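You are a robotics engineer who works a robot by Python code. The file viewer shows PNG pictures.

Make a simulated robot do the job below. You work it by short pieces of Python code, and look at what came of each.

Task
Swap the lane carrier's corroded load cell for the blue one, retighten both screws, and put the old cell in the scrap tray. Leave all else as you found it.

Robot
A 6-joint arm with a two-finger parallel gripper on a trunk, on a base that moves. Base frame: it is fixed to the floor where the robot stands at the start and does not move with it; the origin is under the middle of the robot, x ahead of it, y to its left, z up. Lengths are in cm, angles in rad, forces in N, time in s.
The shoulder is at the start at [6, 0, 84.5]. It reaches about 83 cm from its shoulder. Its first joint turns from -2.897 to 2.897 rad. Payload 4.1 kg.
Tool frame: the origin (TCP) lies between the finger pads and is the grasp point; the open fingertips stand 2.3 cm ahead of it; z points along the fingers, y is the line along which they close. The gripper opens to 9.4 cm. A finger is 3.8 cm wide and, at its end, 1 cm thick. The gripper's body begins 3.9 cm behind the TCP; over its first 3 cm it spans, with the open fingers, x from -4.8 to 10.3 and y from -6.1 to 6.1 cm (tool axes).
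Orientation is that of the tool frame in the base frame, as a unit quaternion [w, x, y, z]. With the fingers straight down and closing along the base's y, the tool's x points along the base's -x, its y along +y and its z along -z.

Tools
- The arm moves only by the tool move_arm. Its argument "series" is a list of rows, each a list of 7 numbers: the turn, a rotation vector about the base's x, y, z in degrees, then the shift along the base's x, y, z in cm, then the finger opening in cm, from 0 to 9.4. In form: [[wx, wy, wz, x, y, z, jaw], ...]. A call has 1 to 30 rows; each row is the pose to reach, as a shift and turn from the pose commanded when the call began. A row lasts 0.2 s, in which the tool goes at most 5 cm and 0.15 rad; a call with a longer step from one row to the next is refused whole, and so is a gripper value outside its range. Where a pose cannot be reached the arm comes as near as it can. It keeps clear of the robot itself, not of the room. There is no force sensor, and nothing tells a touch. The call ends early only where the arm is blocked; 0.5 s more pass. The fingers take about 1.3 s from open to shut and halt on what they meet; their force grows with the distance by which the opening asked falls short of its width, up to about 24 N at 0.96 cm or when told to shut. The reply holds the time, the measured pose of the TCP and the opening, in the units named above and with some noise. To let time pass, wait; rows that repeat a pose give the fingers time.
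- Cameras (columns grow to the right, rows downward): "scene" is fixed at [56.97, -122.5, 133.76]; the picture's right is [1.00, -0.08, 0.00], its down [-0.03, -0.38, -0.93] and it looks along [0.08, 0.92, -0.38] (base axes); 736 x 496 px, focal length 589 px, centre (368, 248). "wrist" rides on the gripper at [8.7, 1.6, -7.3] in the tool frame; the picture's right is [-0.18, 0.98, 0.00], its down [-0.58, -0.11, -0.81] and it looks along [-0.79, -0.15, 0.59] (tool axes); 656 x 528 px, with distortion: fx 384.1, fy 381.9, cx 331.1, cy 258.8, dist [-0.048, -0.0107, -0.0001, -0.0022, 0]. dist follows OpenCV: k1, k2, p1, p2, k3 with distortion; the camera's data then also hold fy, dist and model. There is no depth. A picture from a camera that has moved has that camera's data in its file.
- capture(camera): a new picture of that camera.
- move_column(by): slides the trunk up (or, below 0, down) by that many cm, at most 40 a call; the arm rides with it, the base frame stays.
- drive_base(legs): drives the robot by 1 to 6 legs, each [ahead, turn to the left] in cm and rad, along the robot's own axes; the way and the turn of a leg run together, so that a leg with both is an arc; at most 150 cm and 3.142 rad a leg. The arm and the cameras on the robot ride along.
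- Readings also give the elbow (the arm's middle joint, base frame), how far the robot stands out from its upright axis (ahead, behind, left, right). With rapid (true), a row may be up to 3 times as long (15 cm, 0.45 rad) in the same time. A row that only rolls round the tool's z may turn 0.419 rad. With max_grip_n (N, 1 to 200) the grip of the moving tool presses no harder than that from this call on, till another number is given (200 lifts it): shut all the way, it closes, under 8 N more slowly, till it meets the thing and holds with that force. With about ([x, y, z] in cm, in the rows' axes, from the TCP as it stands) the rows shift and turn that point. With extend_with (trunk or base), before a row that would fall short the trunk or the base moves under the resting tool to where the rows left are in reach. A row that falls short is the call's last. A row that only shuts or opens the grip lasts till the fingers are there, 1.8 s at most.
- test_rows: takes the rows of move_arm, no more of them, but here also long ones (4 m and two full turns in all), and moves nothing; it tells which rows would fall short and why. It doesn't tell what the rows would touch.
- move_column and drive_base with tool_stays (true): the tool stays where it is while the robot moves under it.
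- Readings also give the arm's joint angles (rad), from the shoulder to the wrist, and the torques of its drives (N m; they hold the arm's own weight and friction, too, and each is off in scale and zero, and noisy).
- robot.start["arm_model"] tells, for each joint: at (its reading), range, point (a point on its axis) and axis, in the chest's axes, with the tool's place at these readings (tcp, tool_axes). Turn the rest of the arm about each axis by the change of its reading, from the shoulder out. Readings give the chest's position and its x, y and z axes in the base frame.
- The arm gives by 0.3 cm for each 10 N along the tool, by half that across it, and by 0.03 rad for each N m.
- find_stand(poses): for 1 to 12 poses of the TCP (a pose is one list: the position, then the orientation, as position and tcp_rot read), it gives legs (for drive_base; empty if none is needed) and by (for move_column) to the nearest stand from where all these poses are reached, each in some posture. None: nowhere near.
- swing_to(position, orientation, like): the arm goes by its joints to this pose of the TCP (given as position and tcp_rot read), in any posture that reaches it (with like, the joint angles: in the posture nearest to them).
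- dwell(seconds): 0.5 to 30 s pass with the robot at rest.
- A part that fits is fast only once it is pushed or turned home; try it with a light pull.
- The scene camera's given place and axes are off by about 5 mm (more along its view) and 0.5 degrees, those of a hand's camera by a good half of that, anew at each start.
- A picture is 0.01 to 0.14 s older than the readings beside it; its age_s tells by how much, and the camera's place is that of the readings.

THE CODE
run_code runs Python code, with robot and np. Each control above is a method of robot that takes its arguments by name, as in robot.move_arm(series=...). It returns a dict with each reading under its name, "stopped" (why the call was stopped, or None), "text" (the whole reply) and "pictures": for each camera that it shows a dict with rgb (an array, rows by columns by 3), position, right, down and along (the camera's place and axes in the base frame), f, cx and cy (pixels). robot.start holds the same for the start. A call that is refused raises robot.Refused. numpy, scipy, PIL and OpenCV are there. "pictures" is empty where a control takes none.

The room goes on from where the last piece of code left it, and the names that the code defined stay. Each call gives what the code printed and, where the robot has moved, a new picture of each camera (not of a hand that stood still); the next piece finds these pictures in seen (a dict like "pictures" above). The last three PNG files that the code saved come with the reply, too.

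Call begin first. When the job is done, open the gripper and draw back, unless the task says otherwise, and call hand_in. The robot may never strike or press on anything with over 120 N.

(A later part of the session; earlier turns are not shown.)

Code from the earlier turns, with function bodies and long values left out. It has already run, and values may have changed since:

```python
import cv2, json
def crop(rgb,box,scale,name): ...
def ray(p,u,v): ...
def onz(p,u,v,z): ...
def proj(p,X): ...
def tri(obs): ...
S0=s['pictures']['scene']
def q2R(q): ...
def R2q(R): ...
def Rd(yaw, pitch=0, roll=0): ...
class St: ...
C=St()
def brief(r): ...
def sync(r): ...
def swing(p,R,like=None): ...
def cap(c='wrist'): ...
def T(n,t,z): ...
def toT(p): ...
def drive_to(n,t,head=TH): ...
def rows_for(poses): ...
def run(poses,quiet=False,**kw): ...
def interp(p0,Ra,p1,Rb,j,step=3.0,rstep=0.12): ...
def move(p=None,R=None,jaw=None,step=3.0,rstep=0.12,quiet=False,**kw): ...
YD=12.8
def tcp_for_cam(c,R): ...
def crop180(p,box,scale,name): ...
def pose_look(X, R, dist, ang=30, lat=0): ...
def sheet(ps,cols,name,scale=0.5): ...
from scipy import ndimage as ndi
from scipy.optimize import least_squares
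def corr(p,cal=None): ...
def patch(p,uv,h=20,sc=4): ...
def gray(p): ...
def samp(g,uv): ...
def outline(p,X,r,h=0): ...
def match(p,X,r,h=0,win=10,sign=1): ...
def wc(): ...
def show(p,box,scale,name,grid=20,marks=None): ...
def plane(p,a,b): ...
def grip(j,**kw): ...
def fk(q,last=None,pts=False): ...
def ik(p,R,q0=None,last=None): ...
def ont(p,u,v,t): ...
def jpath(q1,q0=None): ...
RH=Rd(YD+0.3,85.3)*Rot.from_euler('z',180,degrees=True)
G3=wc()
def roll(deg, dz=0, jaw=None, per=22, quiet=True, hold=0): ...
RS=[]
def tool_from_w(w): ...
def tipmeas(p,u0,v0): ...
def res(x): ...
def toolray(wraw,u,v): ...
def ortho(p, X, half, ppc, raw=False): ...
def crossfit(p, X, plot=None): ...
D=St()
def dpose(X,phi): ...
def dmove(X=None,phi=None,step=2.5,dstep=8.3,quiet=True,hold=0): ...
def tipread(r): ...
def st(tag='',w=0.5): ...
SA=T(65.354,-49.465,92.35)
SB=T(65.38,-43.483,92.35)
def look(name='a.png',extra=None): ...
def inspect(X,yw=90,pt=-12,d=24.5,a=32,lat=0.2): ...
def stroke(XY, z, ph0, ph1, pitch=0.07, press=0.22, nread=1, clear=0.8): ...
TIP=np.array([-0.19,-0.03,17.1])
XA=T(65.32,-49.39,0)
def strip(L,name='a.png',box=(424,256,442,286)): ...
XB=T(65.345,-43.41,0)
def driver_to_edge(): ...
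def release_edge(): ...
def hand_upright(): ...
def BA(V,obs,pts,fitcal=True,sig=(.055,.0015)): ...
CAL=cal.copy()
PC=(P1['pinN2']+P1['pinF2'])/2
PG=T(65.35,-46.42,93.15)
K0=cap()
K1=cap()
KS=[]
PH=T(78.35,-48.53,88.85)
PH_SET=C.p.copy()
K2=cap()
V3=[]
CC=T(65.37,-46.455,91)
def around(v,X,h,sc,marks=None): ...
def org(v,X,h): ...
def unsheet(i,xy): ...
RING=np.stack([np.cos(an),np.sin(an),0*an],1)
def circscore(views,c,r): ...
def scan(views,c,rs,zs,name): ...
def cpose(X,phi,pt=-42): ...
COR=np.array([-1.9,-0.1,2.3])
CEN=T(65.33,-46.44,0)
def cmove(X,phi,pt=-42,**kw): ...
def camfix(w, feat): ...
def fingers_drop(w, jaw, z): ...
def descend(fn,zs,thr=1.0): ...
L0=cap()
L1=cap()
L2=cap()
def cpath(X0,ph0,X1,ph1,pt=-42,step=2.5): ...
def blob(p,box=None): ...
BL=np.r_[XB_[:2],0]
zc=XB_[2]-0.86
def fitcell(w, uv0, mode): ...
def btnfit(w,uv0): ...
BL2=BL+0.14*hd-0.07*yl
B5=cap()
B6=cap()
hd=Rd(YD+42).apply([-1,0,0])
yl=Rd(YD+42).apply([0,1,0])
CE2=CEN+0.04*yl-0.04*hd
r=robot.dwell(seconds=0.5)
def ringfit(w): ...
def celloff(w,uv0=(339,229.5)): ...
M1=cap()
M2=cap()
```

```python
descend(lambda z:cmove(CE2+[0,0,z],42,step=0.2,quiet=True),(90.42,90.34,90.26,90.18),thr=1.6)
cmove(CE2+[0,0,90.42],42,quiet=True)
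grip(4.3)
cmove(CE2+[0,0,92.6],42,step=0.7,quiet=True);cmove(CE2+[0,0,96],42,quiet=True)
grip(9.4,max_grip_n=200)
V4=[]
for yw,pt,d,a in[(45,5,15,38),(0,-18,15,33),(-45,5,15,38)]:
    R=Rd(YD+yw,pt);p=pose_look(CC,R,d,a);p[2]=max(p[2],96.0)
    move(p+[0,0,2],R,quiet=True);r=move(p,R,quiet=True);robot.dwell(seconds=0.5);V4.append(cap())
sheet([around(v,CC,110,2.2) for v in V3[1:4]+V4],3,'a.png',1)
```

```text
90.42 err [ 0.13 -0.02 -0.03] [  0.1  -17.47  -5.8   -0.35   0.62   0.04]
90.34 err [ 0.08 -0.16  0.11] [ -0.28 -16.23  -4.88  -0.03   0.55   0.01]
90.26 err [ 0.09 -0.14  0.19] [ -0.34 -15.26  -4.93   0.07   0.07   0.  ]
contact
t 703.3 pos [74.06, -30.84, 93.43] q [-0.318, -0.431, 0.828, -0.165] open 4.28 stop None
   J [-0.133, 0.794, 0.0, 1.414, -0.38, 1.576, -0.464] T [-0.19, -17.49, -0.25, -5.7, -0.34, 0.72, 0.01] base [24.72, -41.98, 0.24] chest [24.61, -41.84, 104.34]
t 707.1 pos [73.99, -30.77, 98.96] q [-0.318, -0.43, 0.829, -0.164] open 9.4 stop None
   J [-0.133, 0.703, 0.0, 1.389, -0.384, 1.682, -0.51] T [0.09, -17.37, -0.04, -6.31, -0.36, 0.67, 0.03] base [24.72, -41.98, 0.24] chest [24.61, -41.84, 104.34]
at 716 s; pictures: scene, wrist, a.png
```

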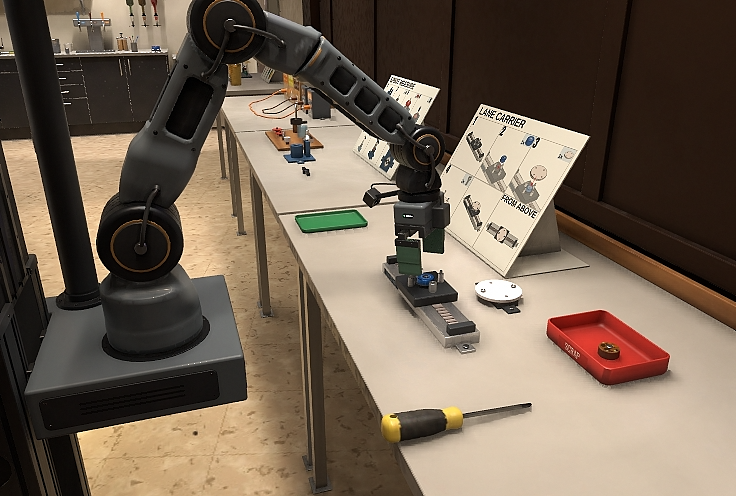

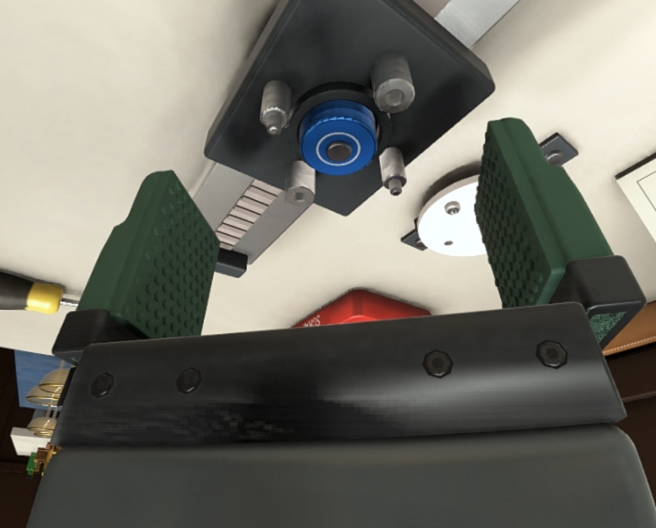

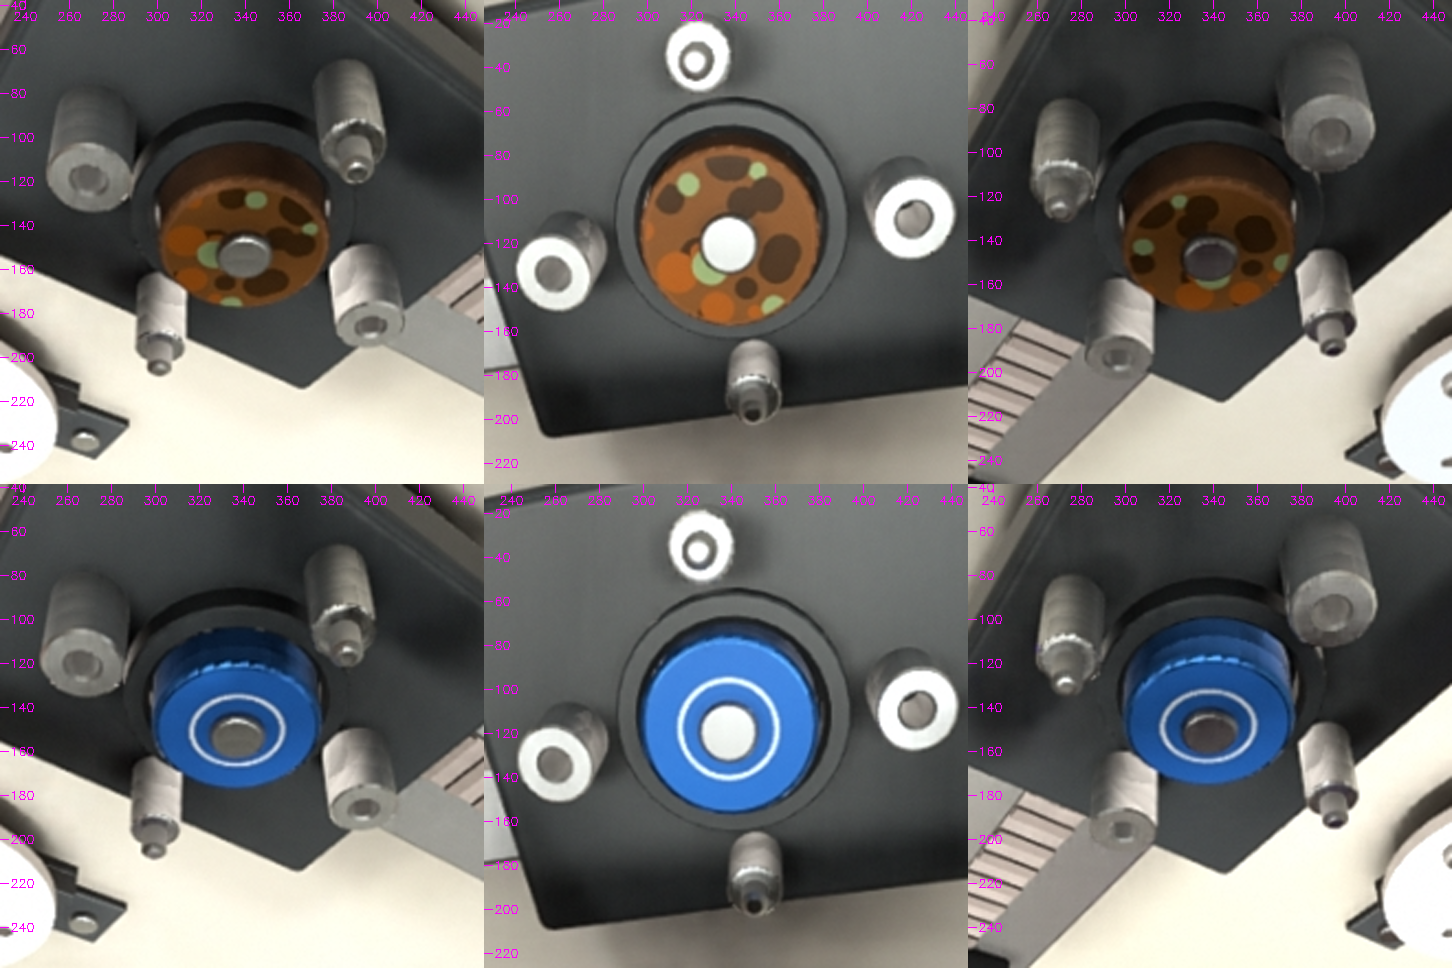

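```python
move(C.p+[0,0,3],quiet=True)
move(PH+[0,0,9],Rd(YD+90,0),quiet=True);move(PH+[0,0,2],step=1.5,quiet=True);move(PH_SET+[0,0,0.17],step=0.5,quiet=True);r=robot.dwell(seconds=0.5);brief(r)
def holefit(w,uv0,a,b):
    g=ndi.gaussian_filter(gray(w),0.5);t_=np.linspace(0,2*np.pi,60,endpoint=False);d=np.stack([a*np.cos(t_),b*np.sin(t_)],1);c=np.array(uv0,float)
    best=None
    for w_,st_ in((8,0.5),(0.6,0.1)):
        aa=np.arange(-w_,w_+1e-6,st_);Dd=np.stack(np.meshgrid(aa,aa),-1).reshape(-1,2)+c
        e=samp(g,Dd[:,None]+1.1*d)-samp(g,Dd[:,None]+0.9*d);sc_=np.sqrt(np.abs(e)).mean(1)*np.abs(np.sign(e).mean(1));c=Dd[sc_.argmax()]
    return c
def plate_in_hand(w):
    return holefit(w,(314,141),11.5,9.5),holefit(w,(345,264.5),7.7,4.6)
for k in(K1,KS[2],K2):print(plate_in_hand(k))
K4=cap();print(plate_in_hand(K4))
sheet([show(k,(180,70,490,300),2,None) for k in (K2,K4)],2,'a.png',1)
```

```text
t 724.7 pos [87.13, -30.08, 88.99] q [-0.001, 0.781, -0.624, -0.002] open 9.4 stop None
   J [0.054, 0.909, 0.0, 1.197, 0.003, 1.035, -1.614] T [-0.04, -19.79, -0.15, -6.69, 0.01, 0.01, 0.02] base [24.72, -41.98, 0.24] chest [24.61, -41.84, 104.34]
(array([313.6, 140.6]), array([345.1, 264.4]))
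(array([313.6, 140.7]), array([345.3, 265. ]))
(array([313.6, 140.7]), array([345. , 264.4]))
(array([309.8, 142.6]), array([343. , 264.7]))
at 725 s; pictures: scene, wrist, a.png
```

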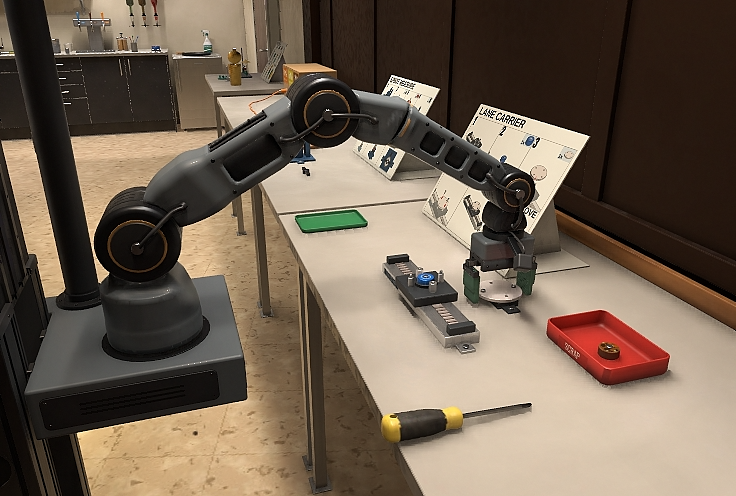

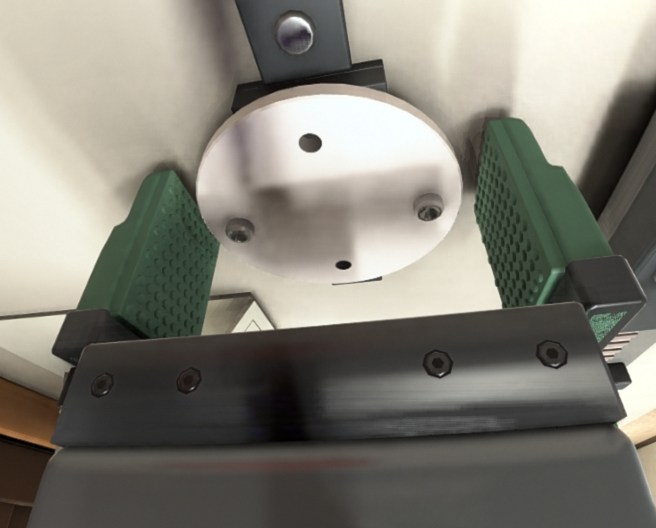

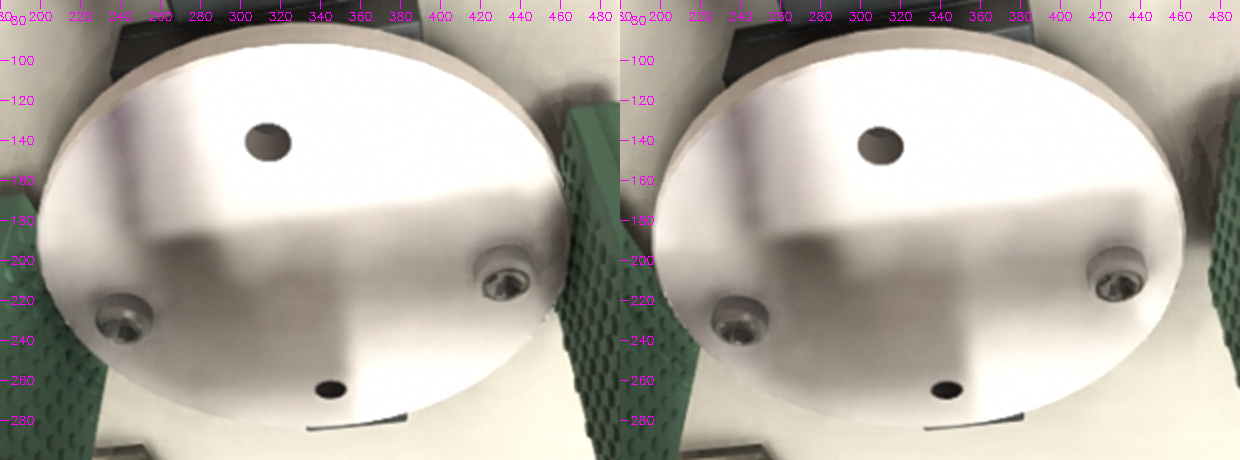

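```python
grip(8.6);grip(0)
move(PH+[0,0,1.5],step=0.4,quiet=True);move(T(76,-48.5,98),step=1.5,quiet=True)
move(PG+[0,0,4.5],Rd(YD,0),step=1.5,rstep=0.09,quiet=True)
move(PG+[0,0,2],step=1,quiet=True);move(PG+[0,0,0.85],step=0.3,quiet=True);r=robot.dwell(seconds=0.5);brief(r)
K5=cap();print(plate_in_hand(K5))
sheet([show(k,(120,0,540,320),1.7,None) for k in (KS[2],K5)],2,'a.png',1)
```

```text
t 726.0 pos [87.13, -30.07, 88.98] q [-0.001, 0.781, -0.624, -0.002] open 8.56 stop None
   J [0.054, 0.909, 0.0, 1.197, 0.003, 1.035, -1.613] T [-0.12, -19.65, 0.08, -6.72, -0.02, 0.0, 0.05] base [24.72, -41.98, 0.24] chest [24.61, -41.84, 104.34]
t 727.8 pos [87.13, -30.06, 88.98] q [-0.001, 0.781, -0.624, -0.002] open 8.02 stop None
   J [0.054, 0.909, 0.0, 1.196, 0.003, 1.037, -1.614] T [-0.26, -19.53, -0.19, -6.53, 0.04, 0.04, 0.02] base [24.72, -41.98, 0.24] chest [24.61, -41.84, 104.34]
t 737.0 pos [73.89, -30.9, 94.05] q [0.001, -0.113, 0.994, 0.001] open 8.02 stop None
   J [0.017, 0.447, 0.0, 1.838, 0.002, 0.857, -0.01] T [-0.15, -14.47, -0.23, -6.33, 0.01, 0.0, 0.02] base [24.72, -41.98, 0.24] chest [24.61, -41.84, 104.34]
(array([313.4, 142. ]), array([345.8, 264.7]))
at 737 s; pictures: scene, wrist, a.png
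```

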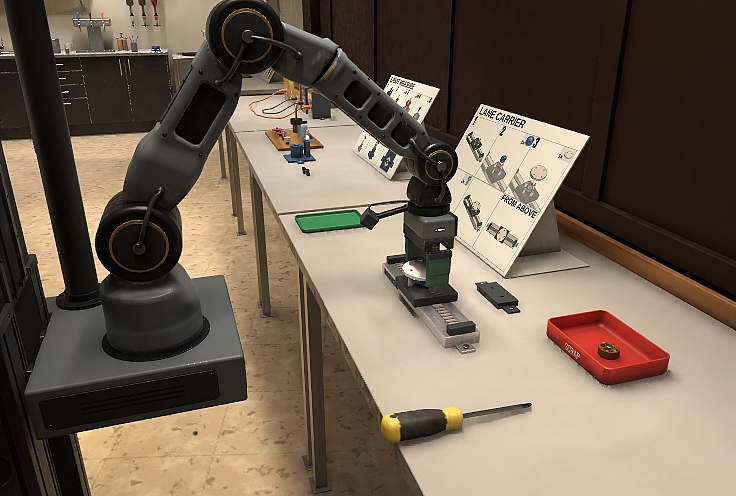

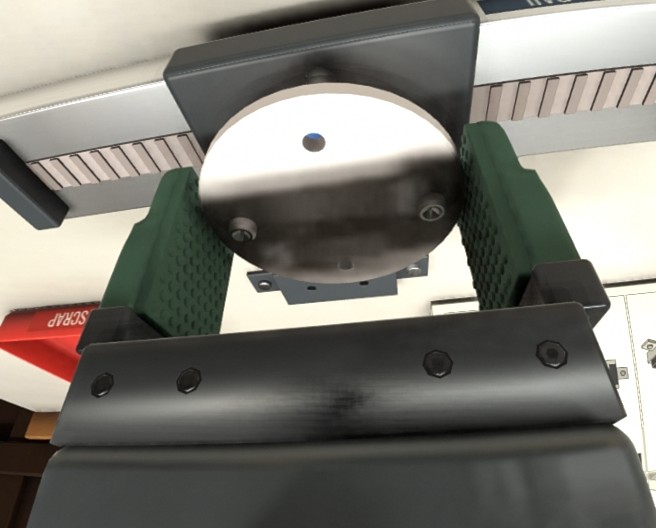

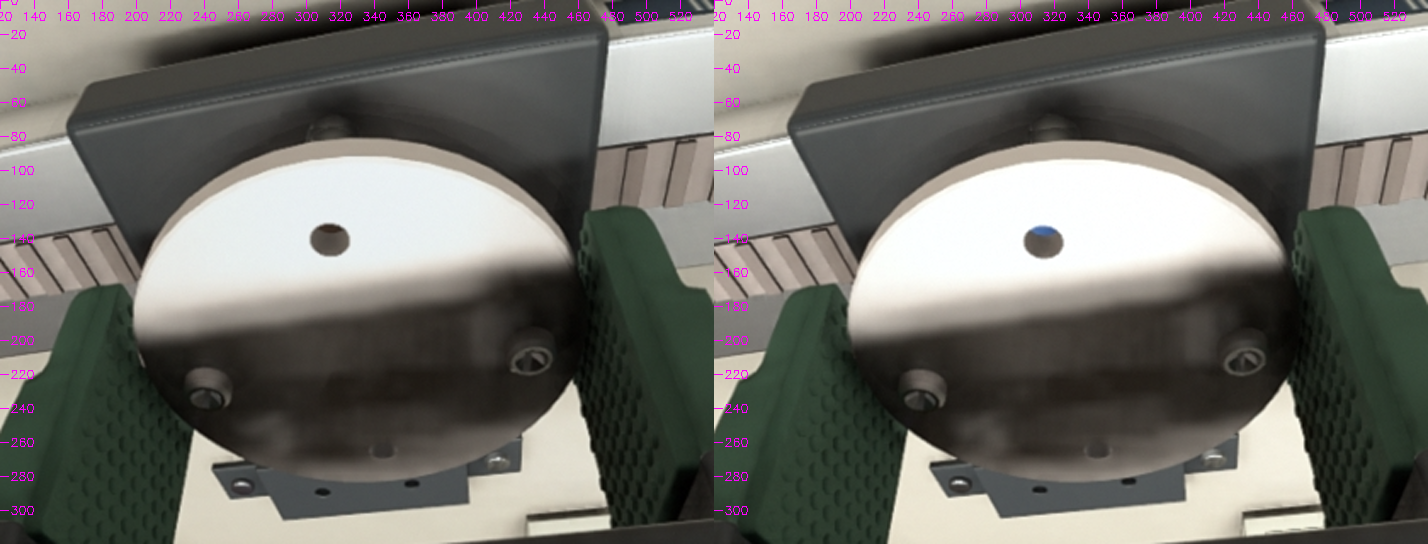

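```python
REF=corr(K0);REFimg=gray(K0)
FE=[((160,62),88.7),((156,92),89.8),((480,28),89.8),((505,103),88.1),((530,100),88.1),((555,97),88.1),((590,92),88.1),((150,160),88.1),((120,165),88.1),((85,172),88.1),((50,178),88.1),((50,238),88.8),((262,295),86.4),((414,281),86.4),((310,298),87.2),((363,293),87.2),((288,313),87.2),((397,302),87.2)]
FX=[onz(REF,*uv,z) for uv,z in FE]
def edge(g): 
    g=ndi.gaussian_filter(g,0.7);return np.sqrt(np.hypot(ndi.sobel(g,0),ndi.sobel(g,1))).astype(np.float32)
RE=edge(REFimg)
def register(w):
    v=corr(w);G=edge(gray(w));ob=[]
    for X,(uv,z) in zip(FX,FE):
        u=proj(v,X)[0];h=9;a=np.arange(-h,h+1);U=np.stack(np.meshgrid(a,a),-1).reshape(-1,2)+u
        # template: reference warped through the feature's plane
        K=np.array([[v['f'],0,v['cx']],[0,v['fy'],v['cy']],[0,0,1]]);xy=cv2.undistortPoints(U[:,None].astype(float),K,np.array(v['dist']))[:,0]
        d=v['along']+xy[:,:1]*v['right']+xy[:,1:]*v['down'];Xw=v['position']+d*((z-v['position'][2])/d[:,2])[:,None]
        tp=samp(RE,proj(REF,Xw));tp=(tp-tp.mean())/tp.std();c=np.zeros(2)
        for w_,st_ in((5,0.5),(0.5,0.1)):
            aa=np.arange(-w_,w_+1e-6,st_);Dd=np.stack(np.meshgrid(aa,aa),-1).reshape(-1,2)+c
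            S_=samp(G,U[None]+Dd[:,None]);S_=(S_-S_.mean(1,keepdims=True))/(S_.std(1,keepdims=True)+1e-6);sc_=S_@tp/len(tp);c=Dd[sc_.argmax()]
        if sc_.max()>0.8:ob.append((X,u+c))
    def res(e):
        q=corr(w,CAL+e);return np.r_[np.ravel([(proj(q,X)[0]-uv)/0.3 for X,uv in ob]),e/np.repeat([.12,.003],3)]
    f=least_squares(res,np.zeros(6),loss='cauchy');print('n',len(ob),'med res',np.median(np.abs(f.fun[:-6]*0.3)).round(2))
    return corr(w,CAL+f.x)
h0=plate_in_hand(K0);H0=[onz(REF,*h,92.03) for h in h0];print([toT(h) for h in H0])
def plate_err(w):
    v=register(w);h=plate_in_hand(w)
    # height from the known spacing of the holes
    zs=np.arange(91.5,95,0.01);L=np.linalg.norm(H0[1]-H0[0]);z=zs[np.argmin([abs(np.linalg.norm(onz(v,*h[1],z)-onz(v,*h[0],z))-L) for z in zs])]
    zc=92.03+v['position'][2]-REF['position'][2]
    for zz in(z,zc):
        e=[toT(onz(v,*hh,zz)-H) for hh,H in zip(h,H0)];print('  z',round(zz,2),e[0],e[1])
    return e
for k in(K1,KS[2],K5):e=plate_err(k)
```

```text
[array([ 62.54 , -46.496,  92.03 ]), array([ 68.21 , -46.525,  92.03 ])]
n 18 med res 0.05
  z 92.03 [-0.005 -0.018  0.   ] [-0.002 -0.015  0.   ]
  z 92.01 [ 0.008 -0.022 -0.019] [ 0.023 -0.019 -0.019]
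n 16 med res 0.07
  z 92.83 [-0.055  0.021  0.8  ] [-0.055  0.028  0.8  ]
  z 92.75 [0.004 0.006 0.718] [0.059 0.013 0.718]
n 16 med res 0.07
  z 92.88 [-0.051 -0.099  0.85 ] [-0.054 -0.073  0.85 ]
  z 92.83 [-0.014 -0.108  0.8  ] [ 0.017 -0.083  0.8  ]
at 737 s; pictures: none, as the robot has not moved
```

```python
PG2=PG+T(0.03,0.09,0)
move(PG2+[0,0,0.68],quiet=True);r=robot.dwell(seconds=0.5);e=plate_err(cap())
m=(e[0]+e[1])/2
if np.linalg.norm(m[:2])>0.05:
    PG2=PG2-T(m[0],m[1],0)*0.8;move(PG2+[0,0,0.62],quiet=True);r=robot.dwell(seconds=0.5);e=plate_err(cap())
descend(lambda z:move(PG2+[0,0,z],step=0.15,quiet=True),(0.6,0.45,0.3,0.15,0.03,-0.07,-0.15),thr=1.2)
K6=cap();plate_err(K6)
sheet([show(k,(180,70,490,300),2.3,None) for k in (K1,K6)],2,'a.png',1)
```

```text
n 17 med res 0.06
  z 92.62 [0.033 0.008 0.59 ] [0.036 0.034 0.59 ]
  z 92.59 [0.053 0.003 0.563] [0.074 0.029 0.563]
n 17 med res 0.09
  z 92.63 [0.019 0.01  0.6  ] [0.017 0.035 0.6  ]
  z 92.59 [0.048 0.002 0.56 ] [0.073 0.028 0.56 ]
0.6 err [ 0.12  0.04 -0.16] [ -0.1  -15.35  -6.71   0.03   0.08   0.  ]
0.45 err [ 0.13  0.04 -0.02] [ -0.09 -14.4   -6.1   -0.03   0.01   0.03]
0.3 err [0.   0.02 0.  ] [ -0.12 -14.46  -6.14   0.02  -0.01   0.01]
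0.15 err [-0.04 -0.   -0.03] [ -0.1  -14.36  -6.12   0.     0.06   0.04]
0.03 err [-0.15  0.01  0.12] [  0.05 -13.67  -5.7    0.07   0.06   0.  ]
contact
n 18 med res 0.09
  z 92.01 [-0.046 -0.058 -0.02 ] [-0.047 -0.026 -0.02 ]
  z 92.02 [-0.056 -0.055 -0.006] [-0.066 -0.023 -0.006]
at 744 s; pictures: scene, wrist, a.png
```

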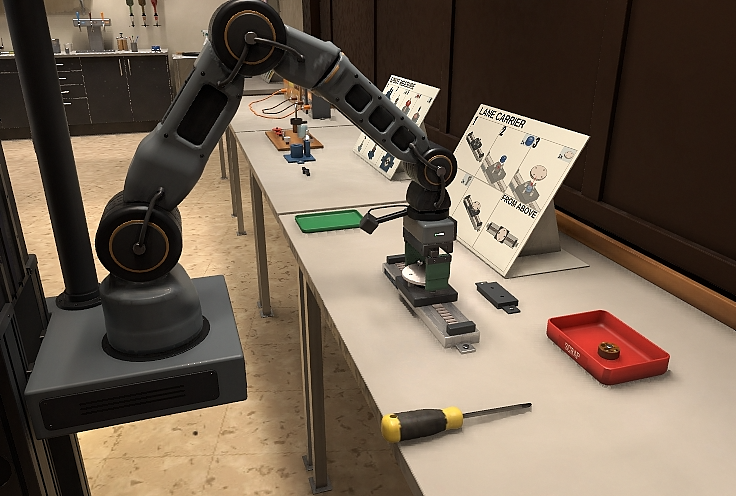

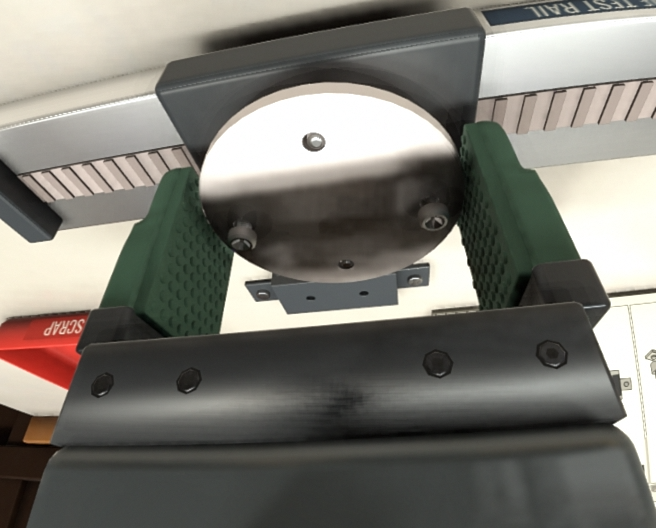

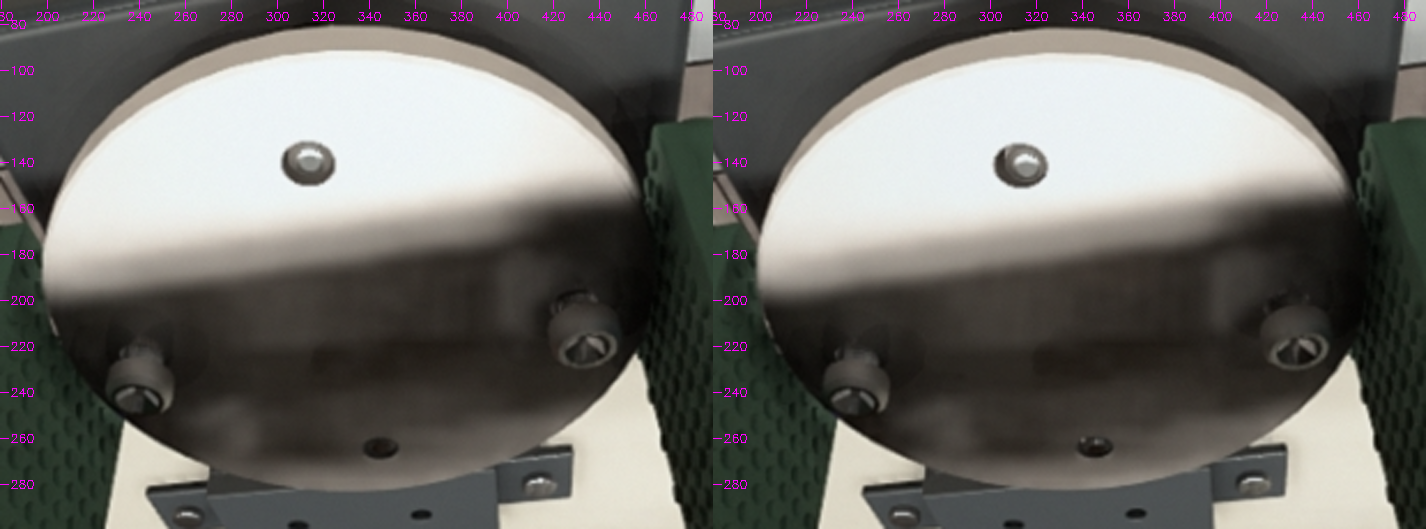

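```python
for i in range(3):
    move(C.p+T(0.04,0.04,0.03 if i==0 else 0),quiet=True);r=robot.dwell(seconds=0.5);e=plate_err(cap());m=(e[0]+e[1])/2
    if m[0]+m[1]>-0.04:break
grip(9.4);K7=cap();plate_err(K7)
move(C.p+[0,0,4],step=1,quiet=True)
V5=[]
for yw,pt,d,a in[(90,-22,15,33),(0,-22,15,33),(-90,-22,15,33)]:
    R=Rd(YD+yw,pt);p=pose_look(PC,R,d,a);p[2]=max(p[2],97.0)
    move(p+[0,0,1],R,quiet=True);r=move(p,R,quiet=True);robot.dwell(seconds=0.5);V5.append(cap())
ims=[]
for k in(SA,SB):
    for v in V5:
        X=k+[0,0,0.3];ims.append(ortho(corr(v),X,0.7,250));print(crossfit(corr(v),X))
sheet(ims,3,'a.png',1);sheet([show(k,(180,70,490,300),2.3,None) for k in (K0,K7)],2,'b.png',1)
```

```text
n 18 med res 0.09
  z 92.03 [-0.055 -0.054  0.   ] [-0.054 -0.008  0.   ]
  z 92.03 [-0.052 -0.054 -0.004] [-0.049 -0.008 -0.004]
n 18 med res 0.05
  z 92.04 [0.05 0.01 0.01] [0.047 0.034 0.01 ]
  z 92.03 [0.056 0.009 0.001] [0.059 0.032 0.001]
t 747.0 pos [74.05, -30.67, 93.28] q [0.001, -0.113, 0.994, 0.001] open 9.41 stop None
   J [0.016, 0.463, 0.0, 1.838, 0.0, 0.84, -0.005] T [-0.14, -14.2, -0.15, -6.18, 0.0, 0.04, 0.03] base [24.72, -41.98, 0.24] chest [24.61, -41.84, 104.34]
n 18 med res 0.05
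  z 92.04 [0.039 0.008 0.01 ] [0.04  0.031 0.01 ]
  z 92.03 [ 0.049  0.005 -0.004] [ 0.06   0.029 -0.004]
[ 46.287  -0.08    0.04  -24.754]
[ 21.91    0.08    0.02  -24.352]
[ 3.28   0.04  -0.14  32.111]
[ 7.707 -0.18   0.1   36.867]
[ 34.915   0.08    0.04  -20.432]
[ 37.174   0.02    0.08  -20.422]
at 761 s; pictures: scene, wrist, a.png, b.png
```

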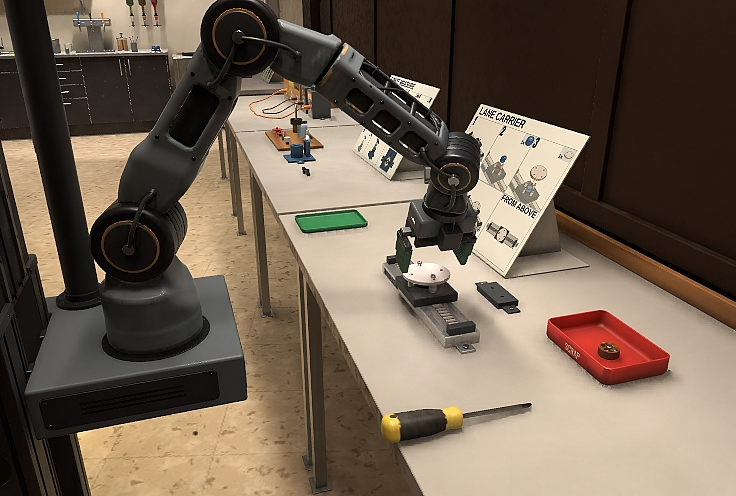

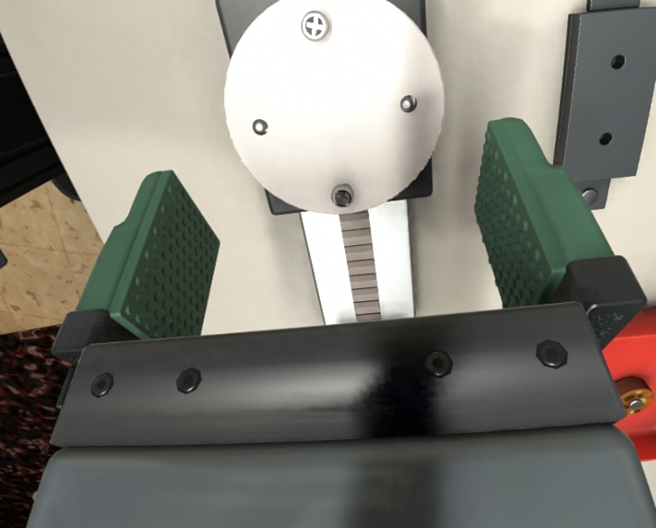

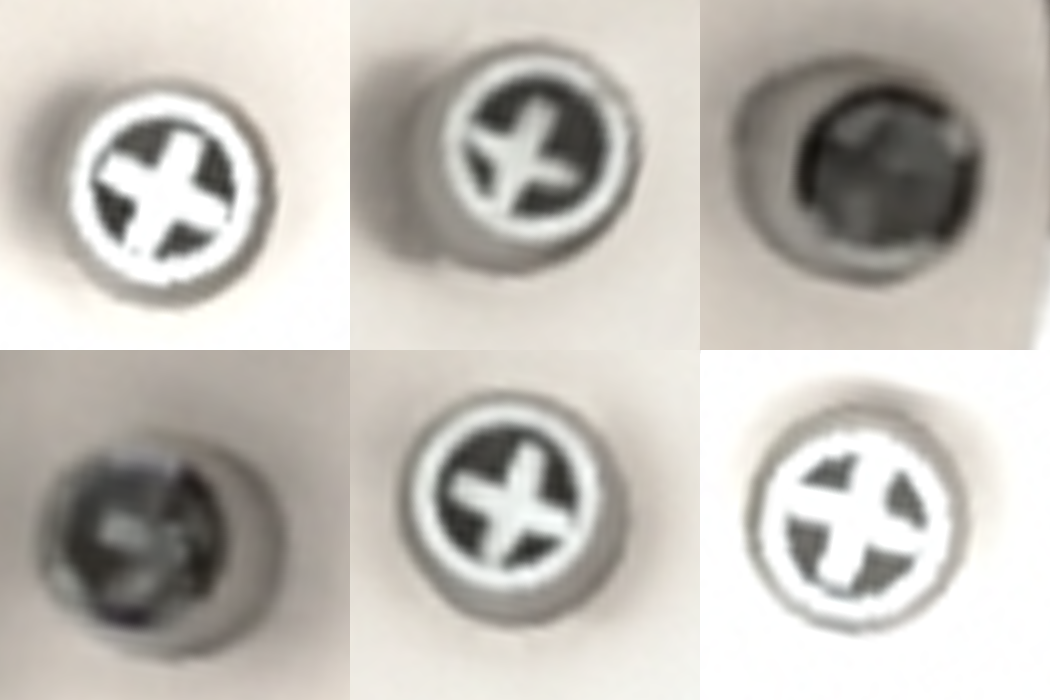

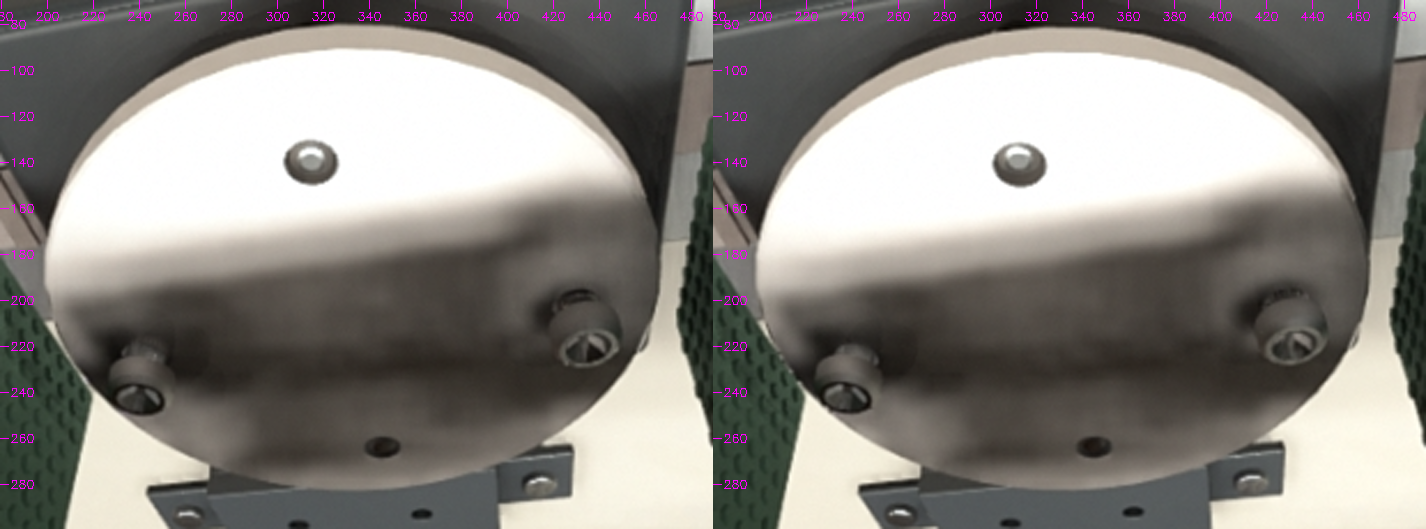

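```python
move(C.p+[0,0,5],quiet=True)
move(T(57,-70,104),Rd(YD-30,0),quiet=True)
qh,e=ik(T(48,-78.2,102),RH,[1.2,.8,0,2.1,1.9,1.4,0.1]);path=jpath(qh);assert min(p[2] for p,_,_ in path)>96
run(path,quiet=True)
move(T(43,-78.1,96),RH,jaw=6,quiet=True)
move(T(43,-78.1,88.9),RH,step=2,quiet=True)
r=move(T(48.6,-78.05,88.35),RH,step=1);robot.dwell(seconds=0.5)
r=move(T(49.8,-78.03,88.15),RH,step=0.5);r=robot.dwell(seconds=0.5);brief(r)
G5=cap();sheet([show(g,(230,0,430,330),2.5,None) for g in(G3,G5)],2,'a.png',1)
```

```text
t 773.5 pos [64.91, -65.53, 88.45] q [-0.079, 0.729, 0.086, 0.674] open 5.97 stop None
   J [1.269, 0.834, 0.0, 2.171, 1.862, 1.452, 0.129] T [0.17, -14.31, -0.08, -2.14, 0.12, 1.1, 0.01] base [24.72, -41.98, 0.24] chest [24.61, -41.85, 104.34]
t 775.0 pos [65.96, -65.11, 88.07] q [-0.078, 0.729, 0.085, 0.674] open 5.97 stop None
   J [1.237, 0.846, 0.0, 2.157, 1.895, 1.447, 0.129] T [-0.28, -14.94, -0.09, -2.43, 0.21, 1.06, 0.04] base [24.72, -41.98, 0.24] chest [24.62, -41.85, 104.34]
t 775.5 pos [65.95, -65.13, 88.1] q [-0.078, 0.73, 0.086, 0.674] open 5.97 stop None
   J [1.237, 0.845, 0.0, 2.157, 1.894, 1.447, 0.129] T [-0.1, -14.95, -0.21, -2.26, 0.15, 1.14, -0.01] base [24.72, -41.98, 0.24] chest [24.61, -41.85, 104.34]
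at 775 s; pictures: scene, wrist, a.png
```

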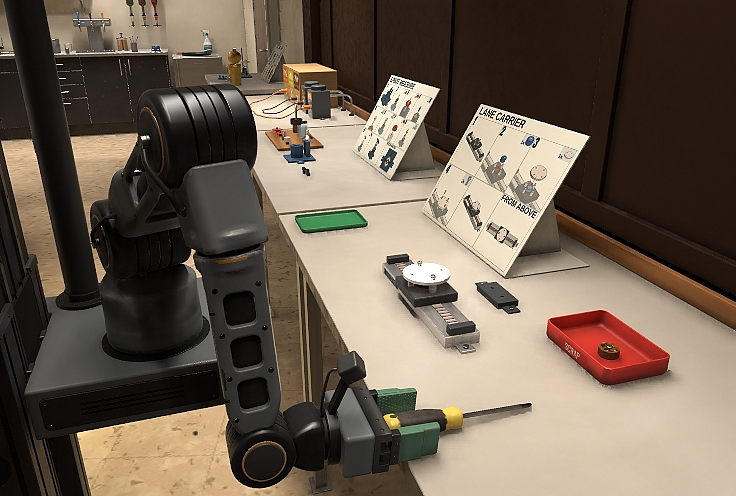

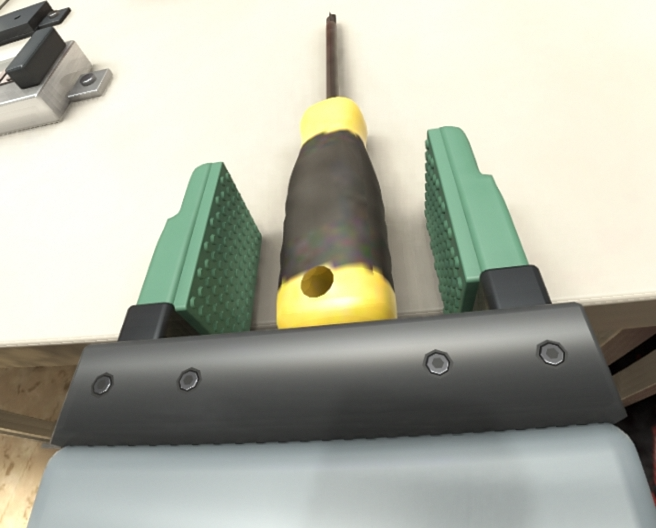

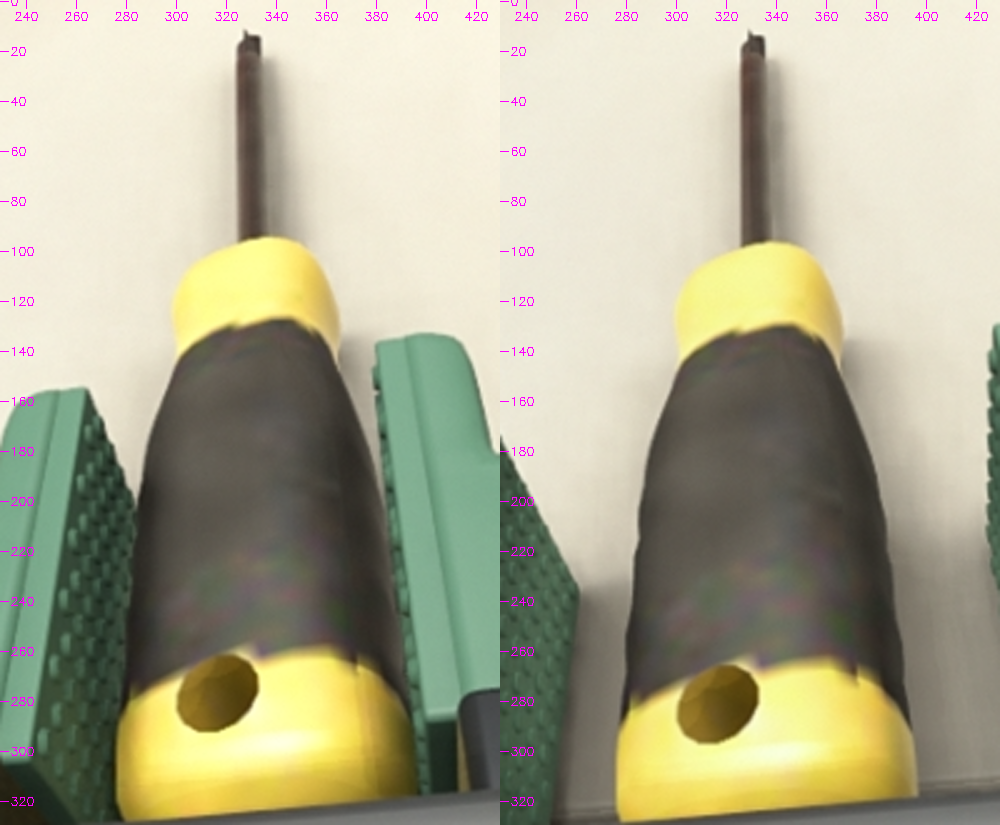

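```python
grip(3.8);grip(0)
move(C.p+[0,0,3],step=0.7,quiet=True);move(T(49.8,-78.05,113),quiet=True)
qv,e=ik(T(57,-74,115),Rd(YD-35,0),[.7,.3,0,1.5,0,1.4,0]);path=jpath(qv);assert min((p+R.apply(TIP))[2] for p,R,_ in path)>93
run(path,quiet=True);move(T(57,-74,115),Rd(YD-35,0),quiet=True);D.phi=-35
dmove(T(60,-70,97),0);robot.dwell(seconds=0.5);G6=cap()
sheet([show(g,(310,0,350,40),14,None,grid=5) for g in(RS[3][2],G6)],2,'a.png',1)
sheet([show(g,(260,80,400,330),3,None) for g in(RS[3][2],G6)],2,'b.png',1)
```

```text
t 776.8 pos [65.95, -65.13, 88.09] q [-0.078, 0.73, 0.086, 0.674] open 3.82 stop None
   J [1.237, 0.845, 0.0, 2.157, 1.894, 1.447, 0.129] T [-0.08, -14.75, -0.24, -2.34, 0.13, 1.14, 0.02] base [24.72, -41.98, 0.24] chest [24.61, -41.85, 104.34]
t 778.2 pos [65.95, -65.13, 88.08] q [-0.078, 0.729, 0.085, 0.674] open 3.3 stop None
   J [1.237, 0.846, 0.0, 2.157, 1.894, 1.447, 0.129] T [0.03, -14.66, -0.05, -2.34, 0.16, 1.09, 0.02] base [24.72, -41.98, 0.24] chest [24.61, -41.85, 104.34]
at 789 s; pictures: scene, wrist, a.png, b.png
```

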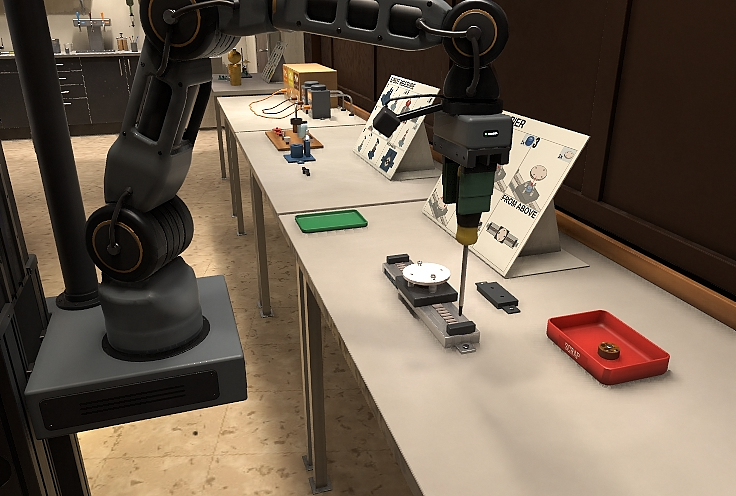

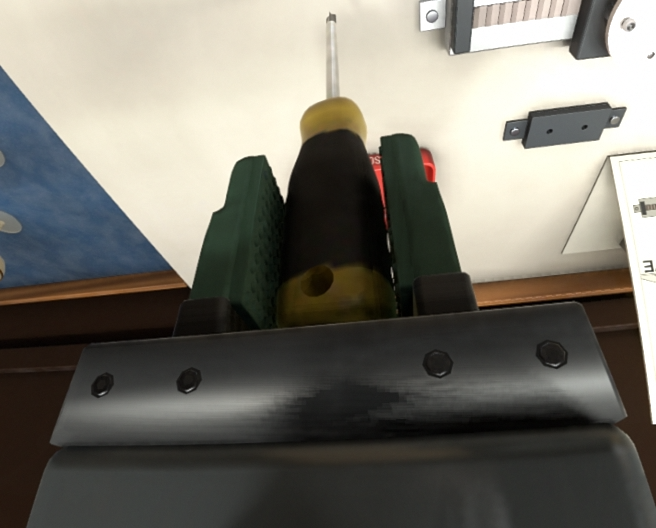

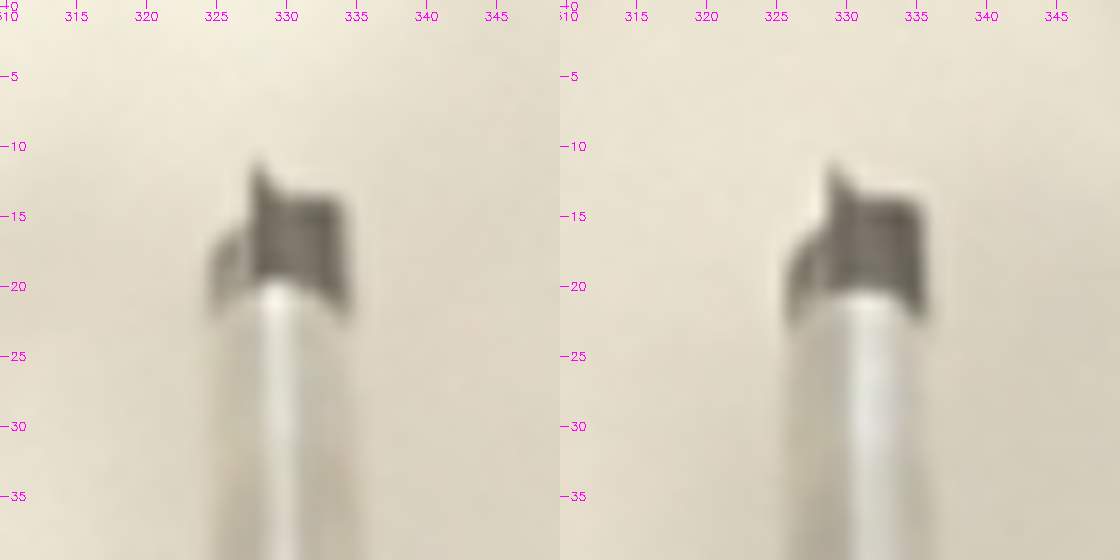

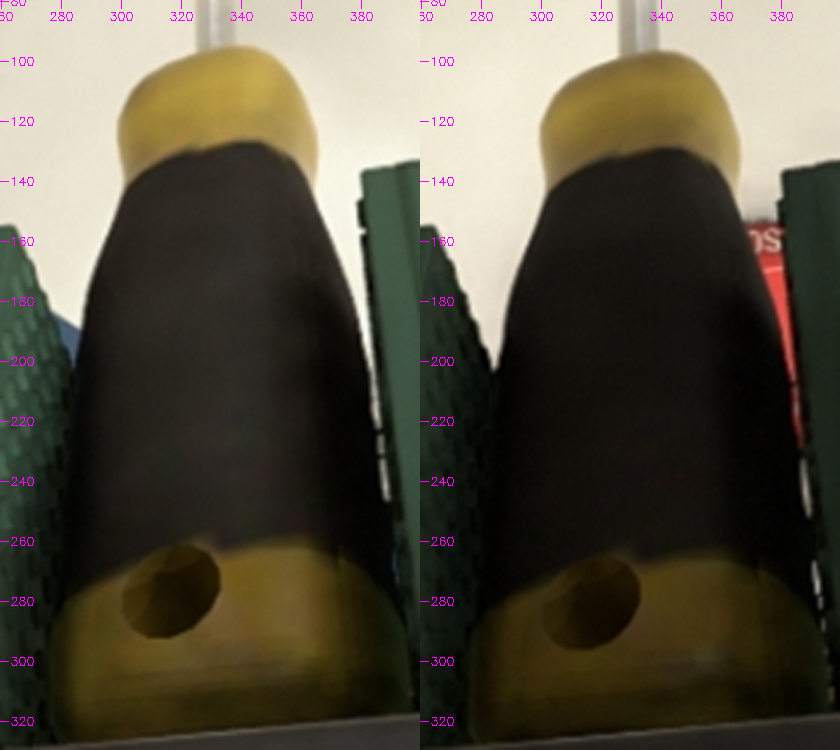

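```python
TIP=np.array([-0.19,-0.02,17.04])
dmove(XA+[0,0,96],150.3);dmove(XA+[0,0,93.6],step=1);robot.dwell(seconds=0.5);SHA=[cap('scene')]
zA=92.76;nA=0
for i in range(2):
    zr=stroke(XA,zA,150.3,-119.7,pitch=0.08,press=0.2,nread=3 if i==0 else 1);nA+=270;zA=0.6*(zA-0.06)+0.4*zr;print(nA/360,zA)
    robot.dwell(seconds=0.5);SHA.append(cap('scene'))
strip([S0]+SHA)
```

```text
in  phi 150.3 cmd [ 65.32 -49.39  92.56] err [ 0.03 -0.06  0.25] dyaw -0.0 J7 -2.702 T [ -0.17 -10.97  -6.17   0.04  -0.22   0.03] op 3.3
 ..  phi 60.3 cmd [ 65.32 -49.39  92.54] err [-0.11  0.05  0.17] dyaw 0.2 J7 -1.133 T [  0.05 -10.69  -6.08  -0.08  -0.3    0.01] op 3.3
 ..  phi -29.7 cmd [ 65.32 -49.39  92.52] err [0.02 0.05 0.25] dyaw -0.0 J7 0.445 T [  0.03 -10.71  -5.76  -0.02  -0.03   0.04] op 3.3
 ..  phi -119.7 cmd [ 65.32 -49.39  92.5 ] err [-0.03  0.08  0.01] dyaw -0.1 J7 2.019 T [ -0.09 -10.89  -5.94   0.05  -0.1    0.03] op 3.3
0.75 92.62393608425076
 in  phi 150.3 cmd [ 65.32 -49.39  92.42] err [-0.01 -0.07  0.24] dyaw -0.0 J7 -2.7 T [  0.16 -10.18  -5.22  -0.12  -0.05   0.03] op 3.3
 ..  phi -119.7 cmd [ 65.32 -49.39  92.36] err [ 0.13 -0.02  0.29] dyaw 0.2 J7 2.016 T [ -0.11 -11.18  -5.9    0.02  -0.11   0.03] op 3.3
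1.5 92.59826031573922
at 828 s; pictures: scene, wrist, a.png
```

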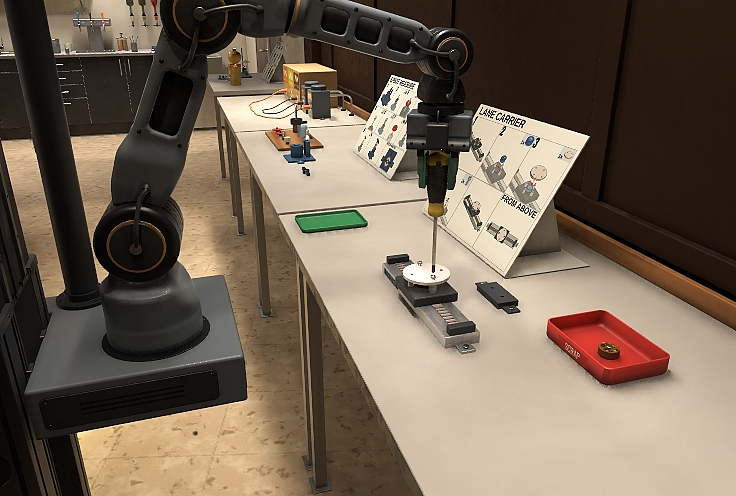

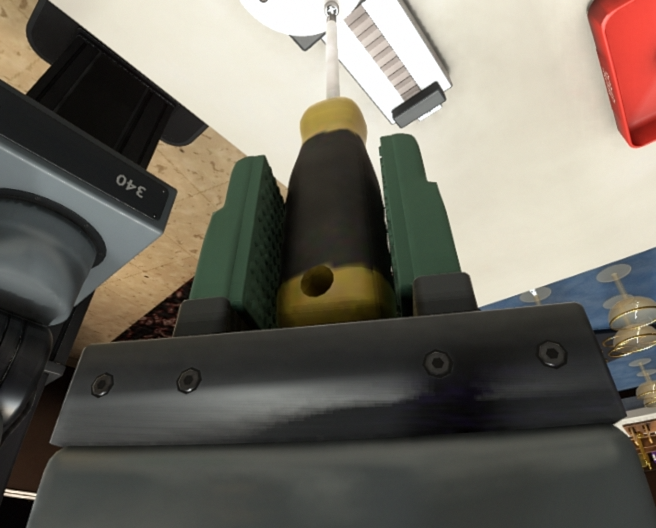

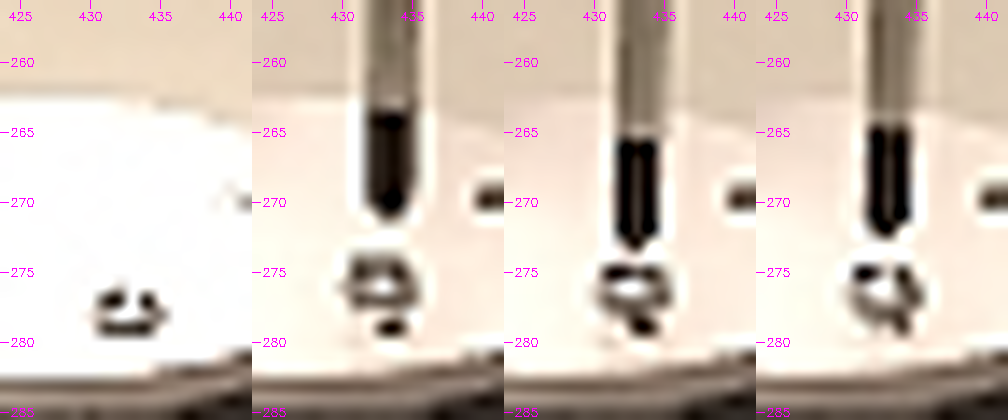

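```python
for i in range(2):
    zr=stroke(XA,zA,150.3,-119.7,pitch=0.08,press=0.2);nA+=270;zA=0.7*(zA-0.06)+0.3*zr;print(nA/360,zA)
    robot.dwell(seconds=0.5);SHA.append(cap('scene'))
dmove(XA+[0,0,95]);dmove(XB+[0,0,95],154.4);dmove(XB+[0,0,93.6],step=1);robot.dwell(seconds=0.5);SHB=[cap('scene')]
zB=92.74;nB=0
for i in range(4):
    zr=stroke(XB,zB,154.4,-115.6,pitch=0.08,press=0.2);nB+=270;zB=0.7*(zB-0.06)+0.3*zr;print(nB/360,zB)
    robot.dwell(seconds=0.5);SHB.append(cap('scene'))
strip([S0]+SHA);strip([S0]+SHB,'b.png',box=(410,243,428,273))
```

```text
in  phi 150.3 cmd [ 65.32 -49.39  92.4 ] err [ 0.07 -0.07  0.17] dyaw 0.1 J7 -2.702 T [  0.02 -10.85  -5.94  -0.01  -0.03   0.02] op 3.3
 ..  phi -119.7 cmd [ 65.32 -49.39  92.34] err [-0.03  0.03  0.27] dyaw 0.2 J7 2.016 T [ -0.03 -11.02  -5.83   0.04  -0.09   0.04] op 3.3
2.25 92.55973399240122
 in  phi 150.3 cmd [ 65.32 -49.39  92.36] err [ 0.13 -0.    0.25] dyaw -0.0 J7 -2.698 T [  0.14 -10.89  -6.01  -0.09  -0.02   0.01] op 3.3
 ..  phi -119.7 cmd [ 65.32 -49.39  92.3 ] err [-0.11 -0.01  0.25] dyaw -0.1 J7 2.019 T [  0.19 -10.98  -5.82  -0.18  -0.03   0.02] op 3.3
3.0 92.51484733172333
 in  phi 154.4 cmd [ 65.34 -43.41  92.54] err [0.04 0.07 0.12] dyaw -0.1 J7 -2.635 T [  0.   -11.06  -5.82  -0.07  -0.01   0.03] op 3.3
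 ..  phi -115.6 cmd [ 65.34 -43.41  92.48] err [0.09 0.15 0.09] dyaw 0.3 J7 2.077 T [  0.09 -11.14  -6.31  -0.1   -0.35   0.02] op 3.3
0.75 92.64691691126484
 in  phi 154.4 cmd [ 65.34 -43.41  92.45] err [ 0.08 -0.08  0.27] dyaw 0.1 J7 -2.641 T [ 0.21 -9.98 -5.36 -0.16 -0.06  0.03] op 3.3
 ..  phi -115.6 cmd [ 65.34 -43.41  92.39] err [-0.01  0.1   0.24] dyaw 0.3 J7 2.075 T [ -0.14 -10.25  -5.39   0.01  -0.16   0.04] op 3.3
1.5 92.59960682462915
 in  phi 154.4 cmd [ 65.34 -43.41  92.4 ] err [0.03 0.12 0.16] dyaw -0.2 J7 -2.634 T [ -0.04 -10.87  -5.91  -0.06  -0.09   0.05] op 3.3
 ..  phi -115.6 cmd [ 65.34 -43.41  92.34] err [-0.01 -0.01  0.28] dyaw -0.3 J7 2.08 T [  0.06 -11.04  -5.99  -0.01  -0.1    0.01] op 3.3
2.25 92.5636426473514
 in  phi 154.4 cmd [ 65.34 -43.41  92.36] err [0.15 0.11 0.31] dyaw 0.1 J7 -2.639 T [  0.34 -10.89  -5.79  -0.27   0.06   0.03] op 3.3
 ..  phi -115.6 cmd [ 65.34 -43.41  92.3 ] err [0.03 0.02 0.15] dyaw 0.2 J7 2.075 T [  0.18 -11.03  -5.93   0.01  -0.09   0.04] op 3.3
3.0 92.48738060897914
at 945 s; pictures: scene, wrist, a.png, b.png
```

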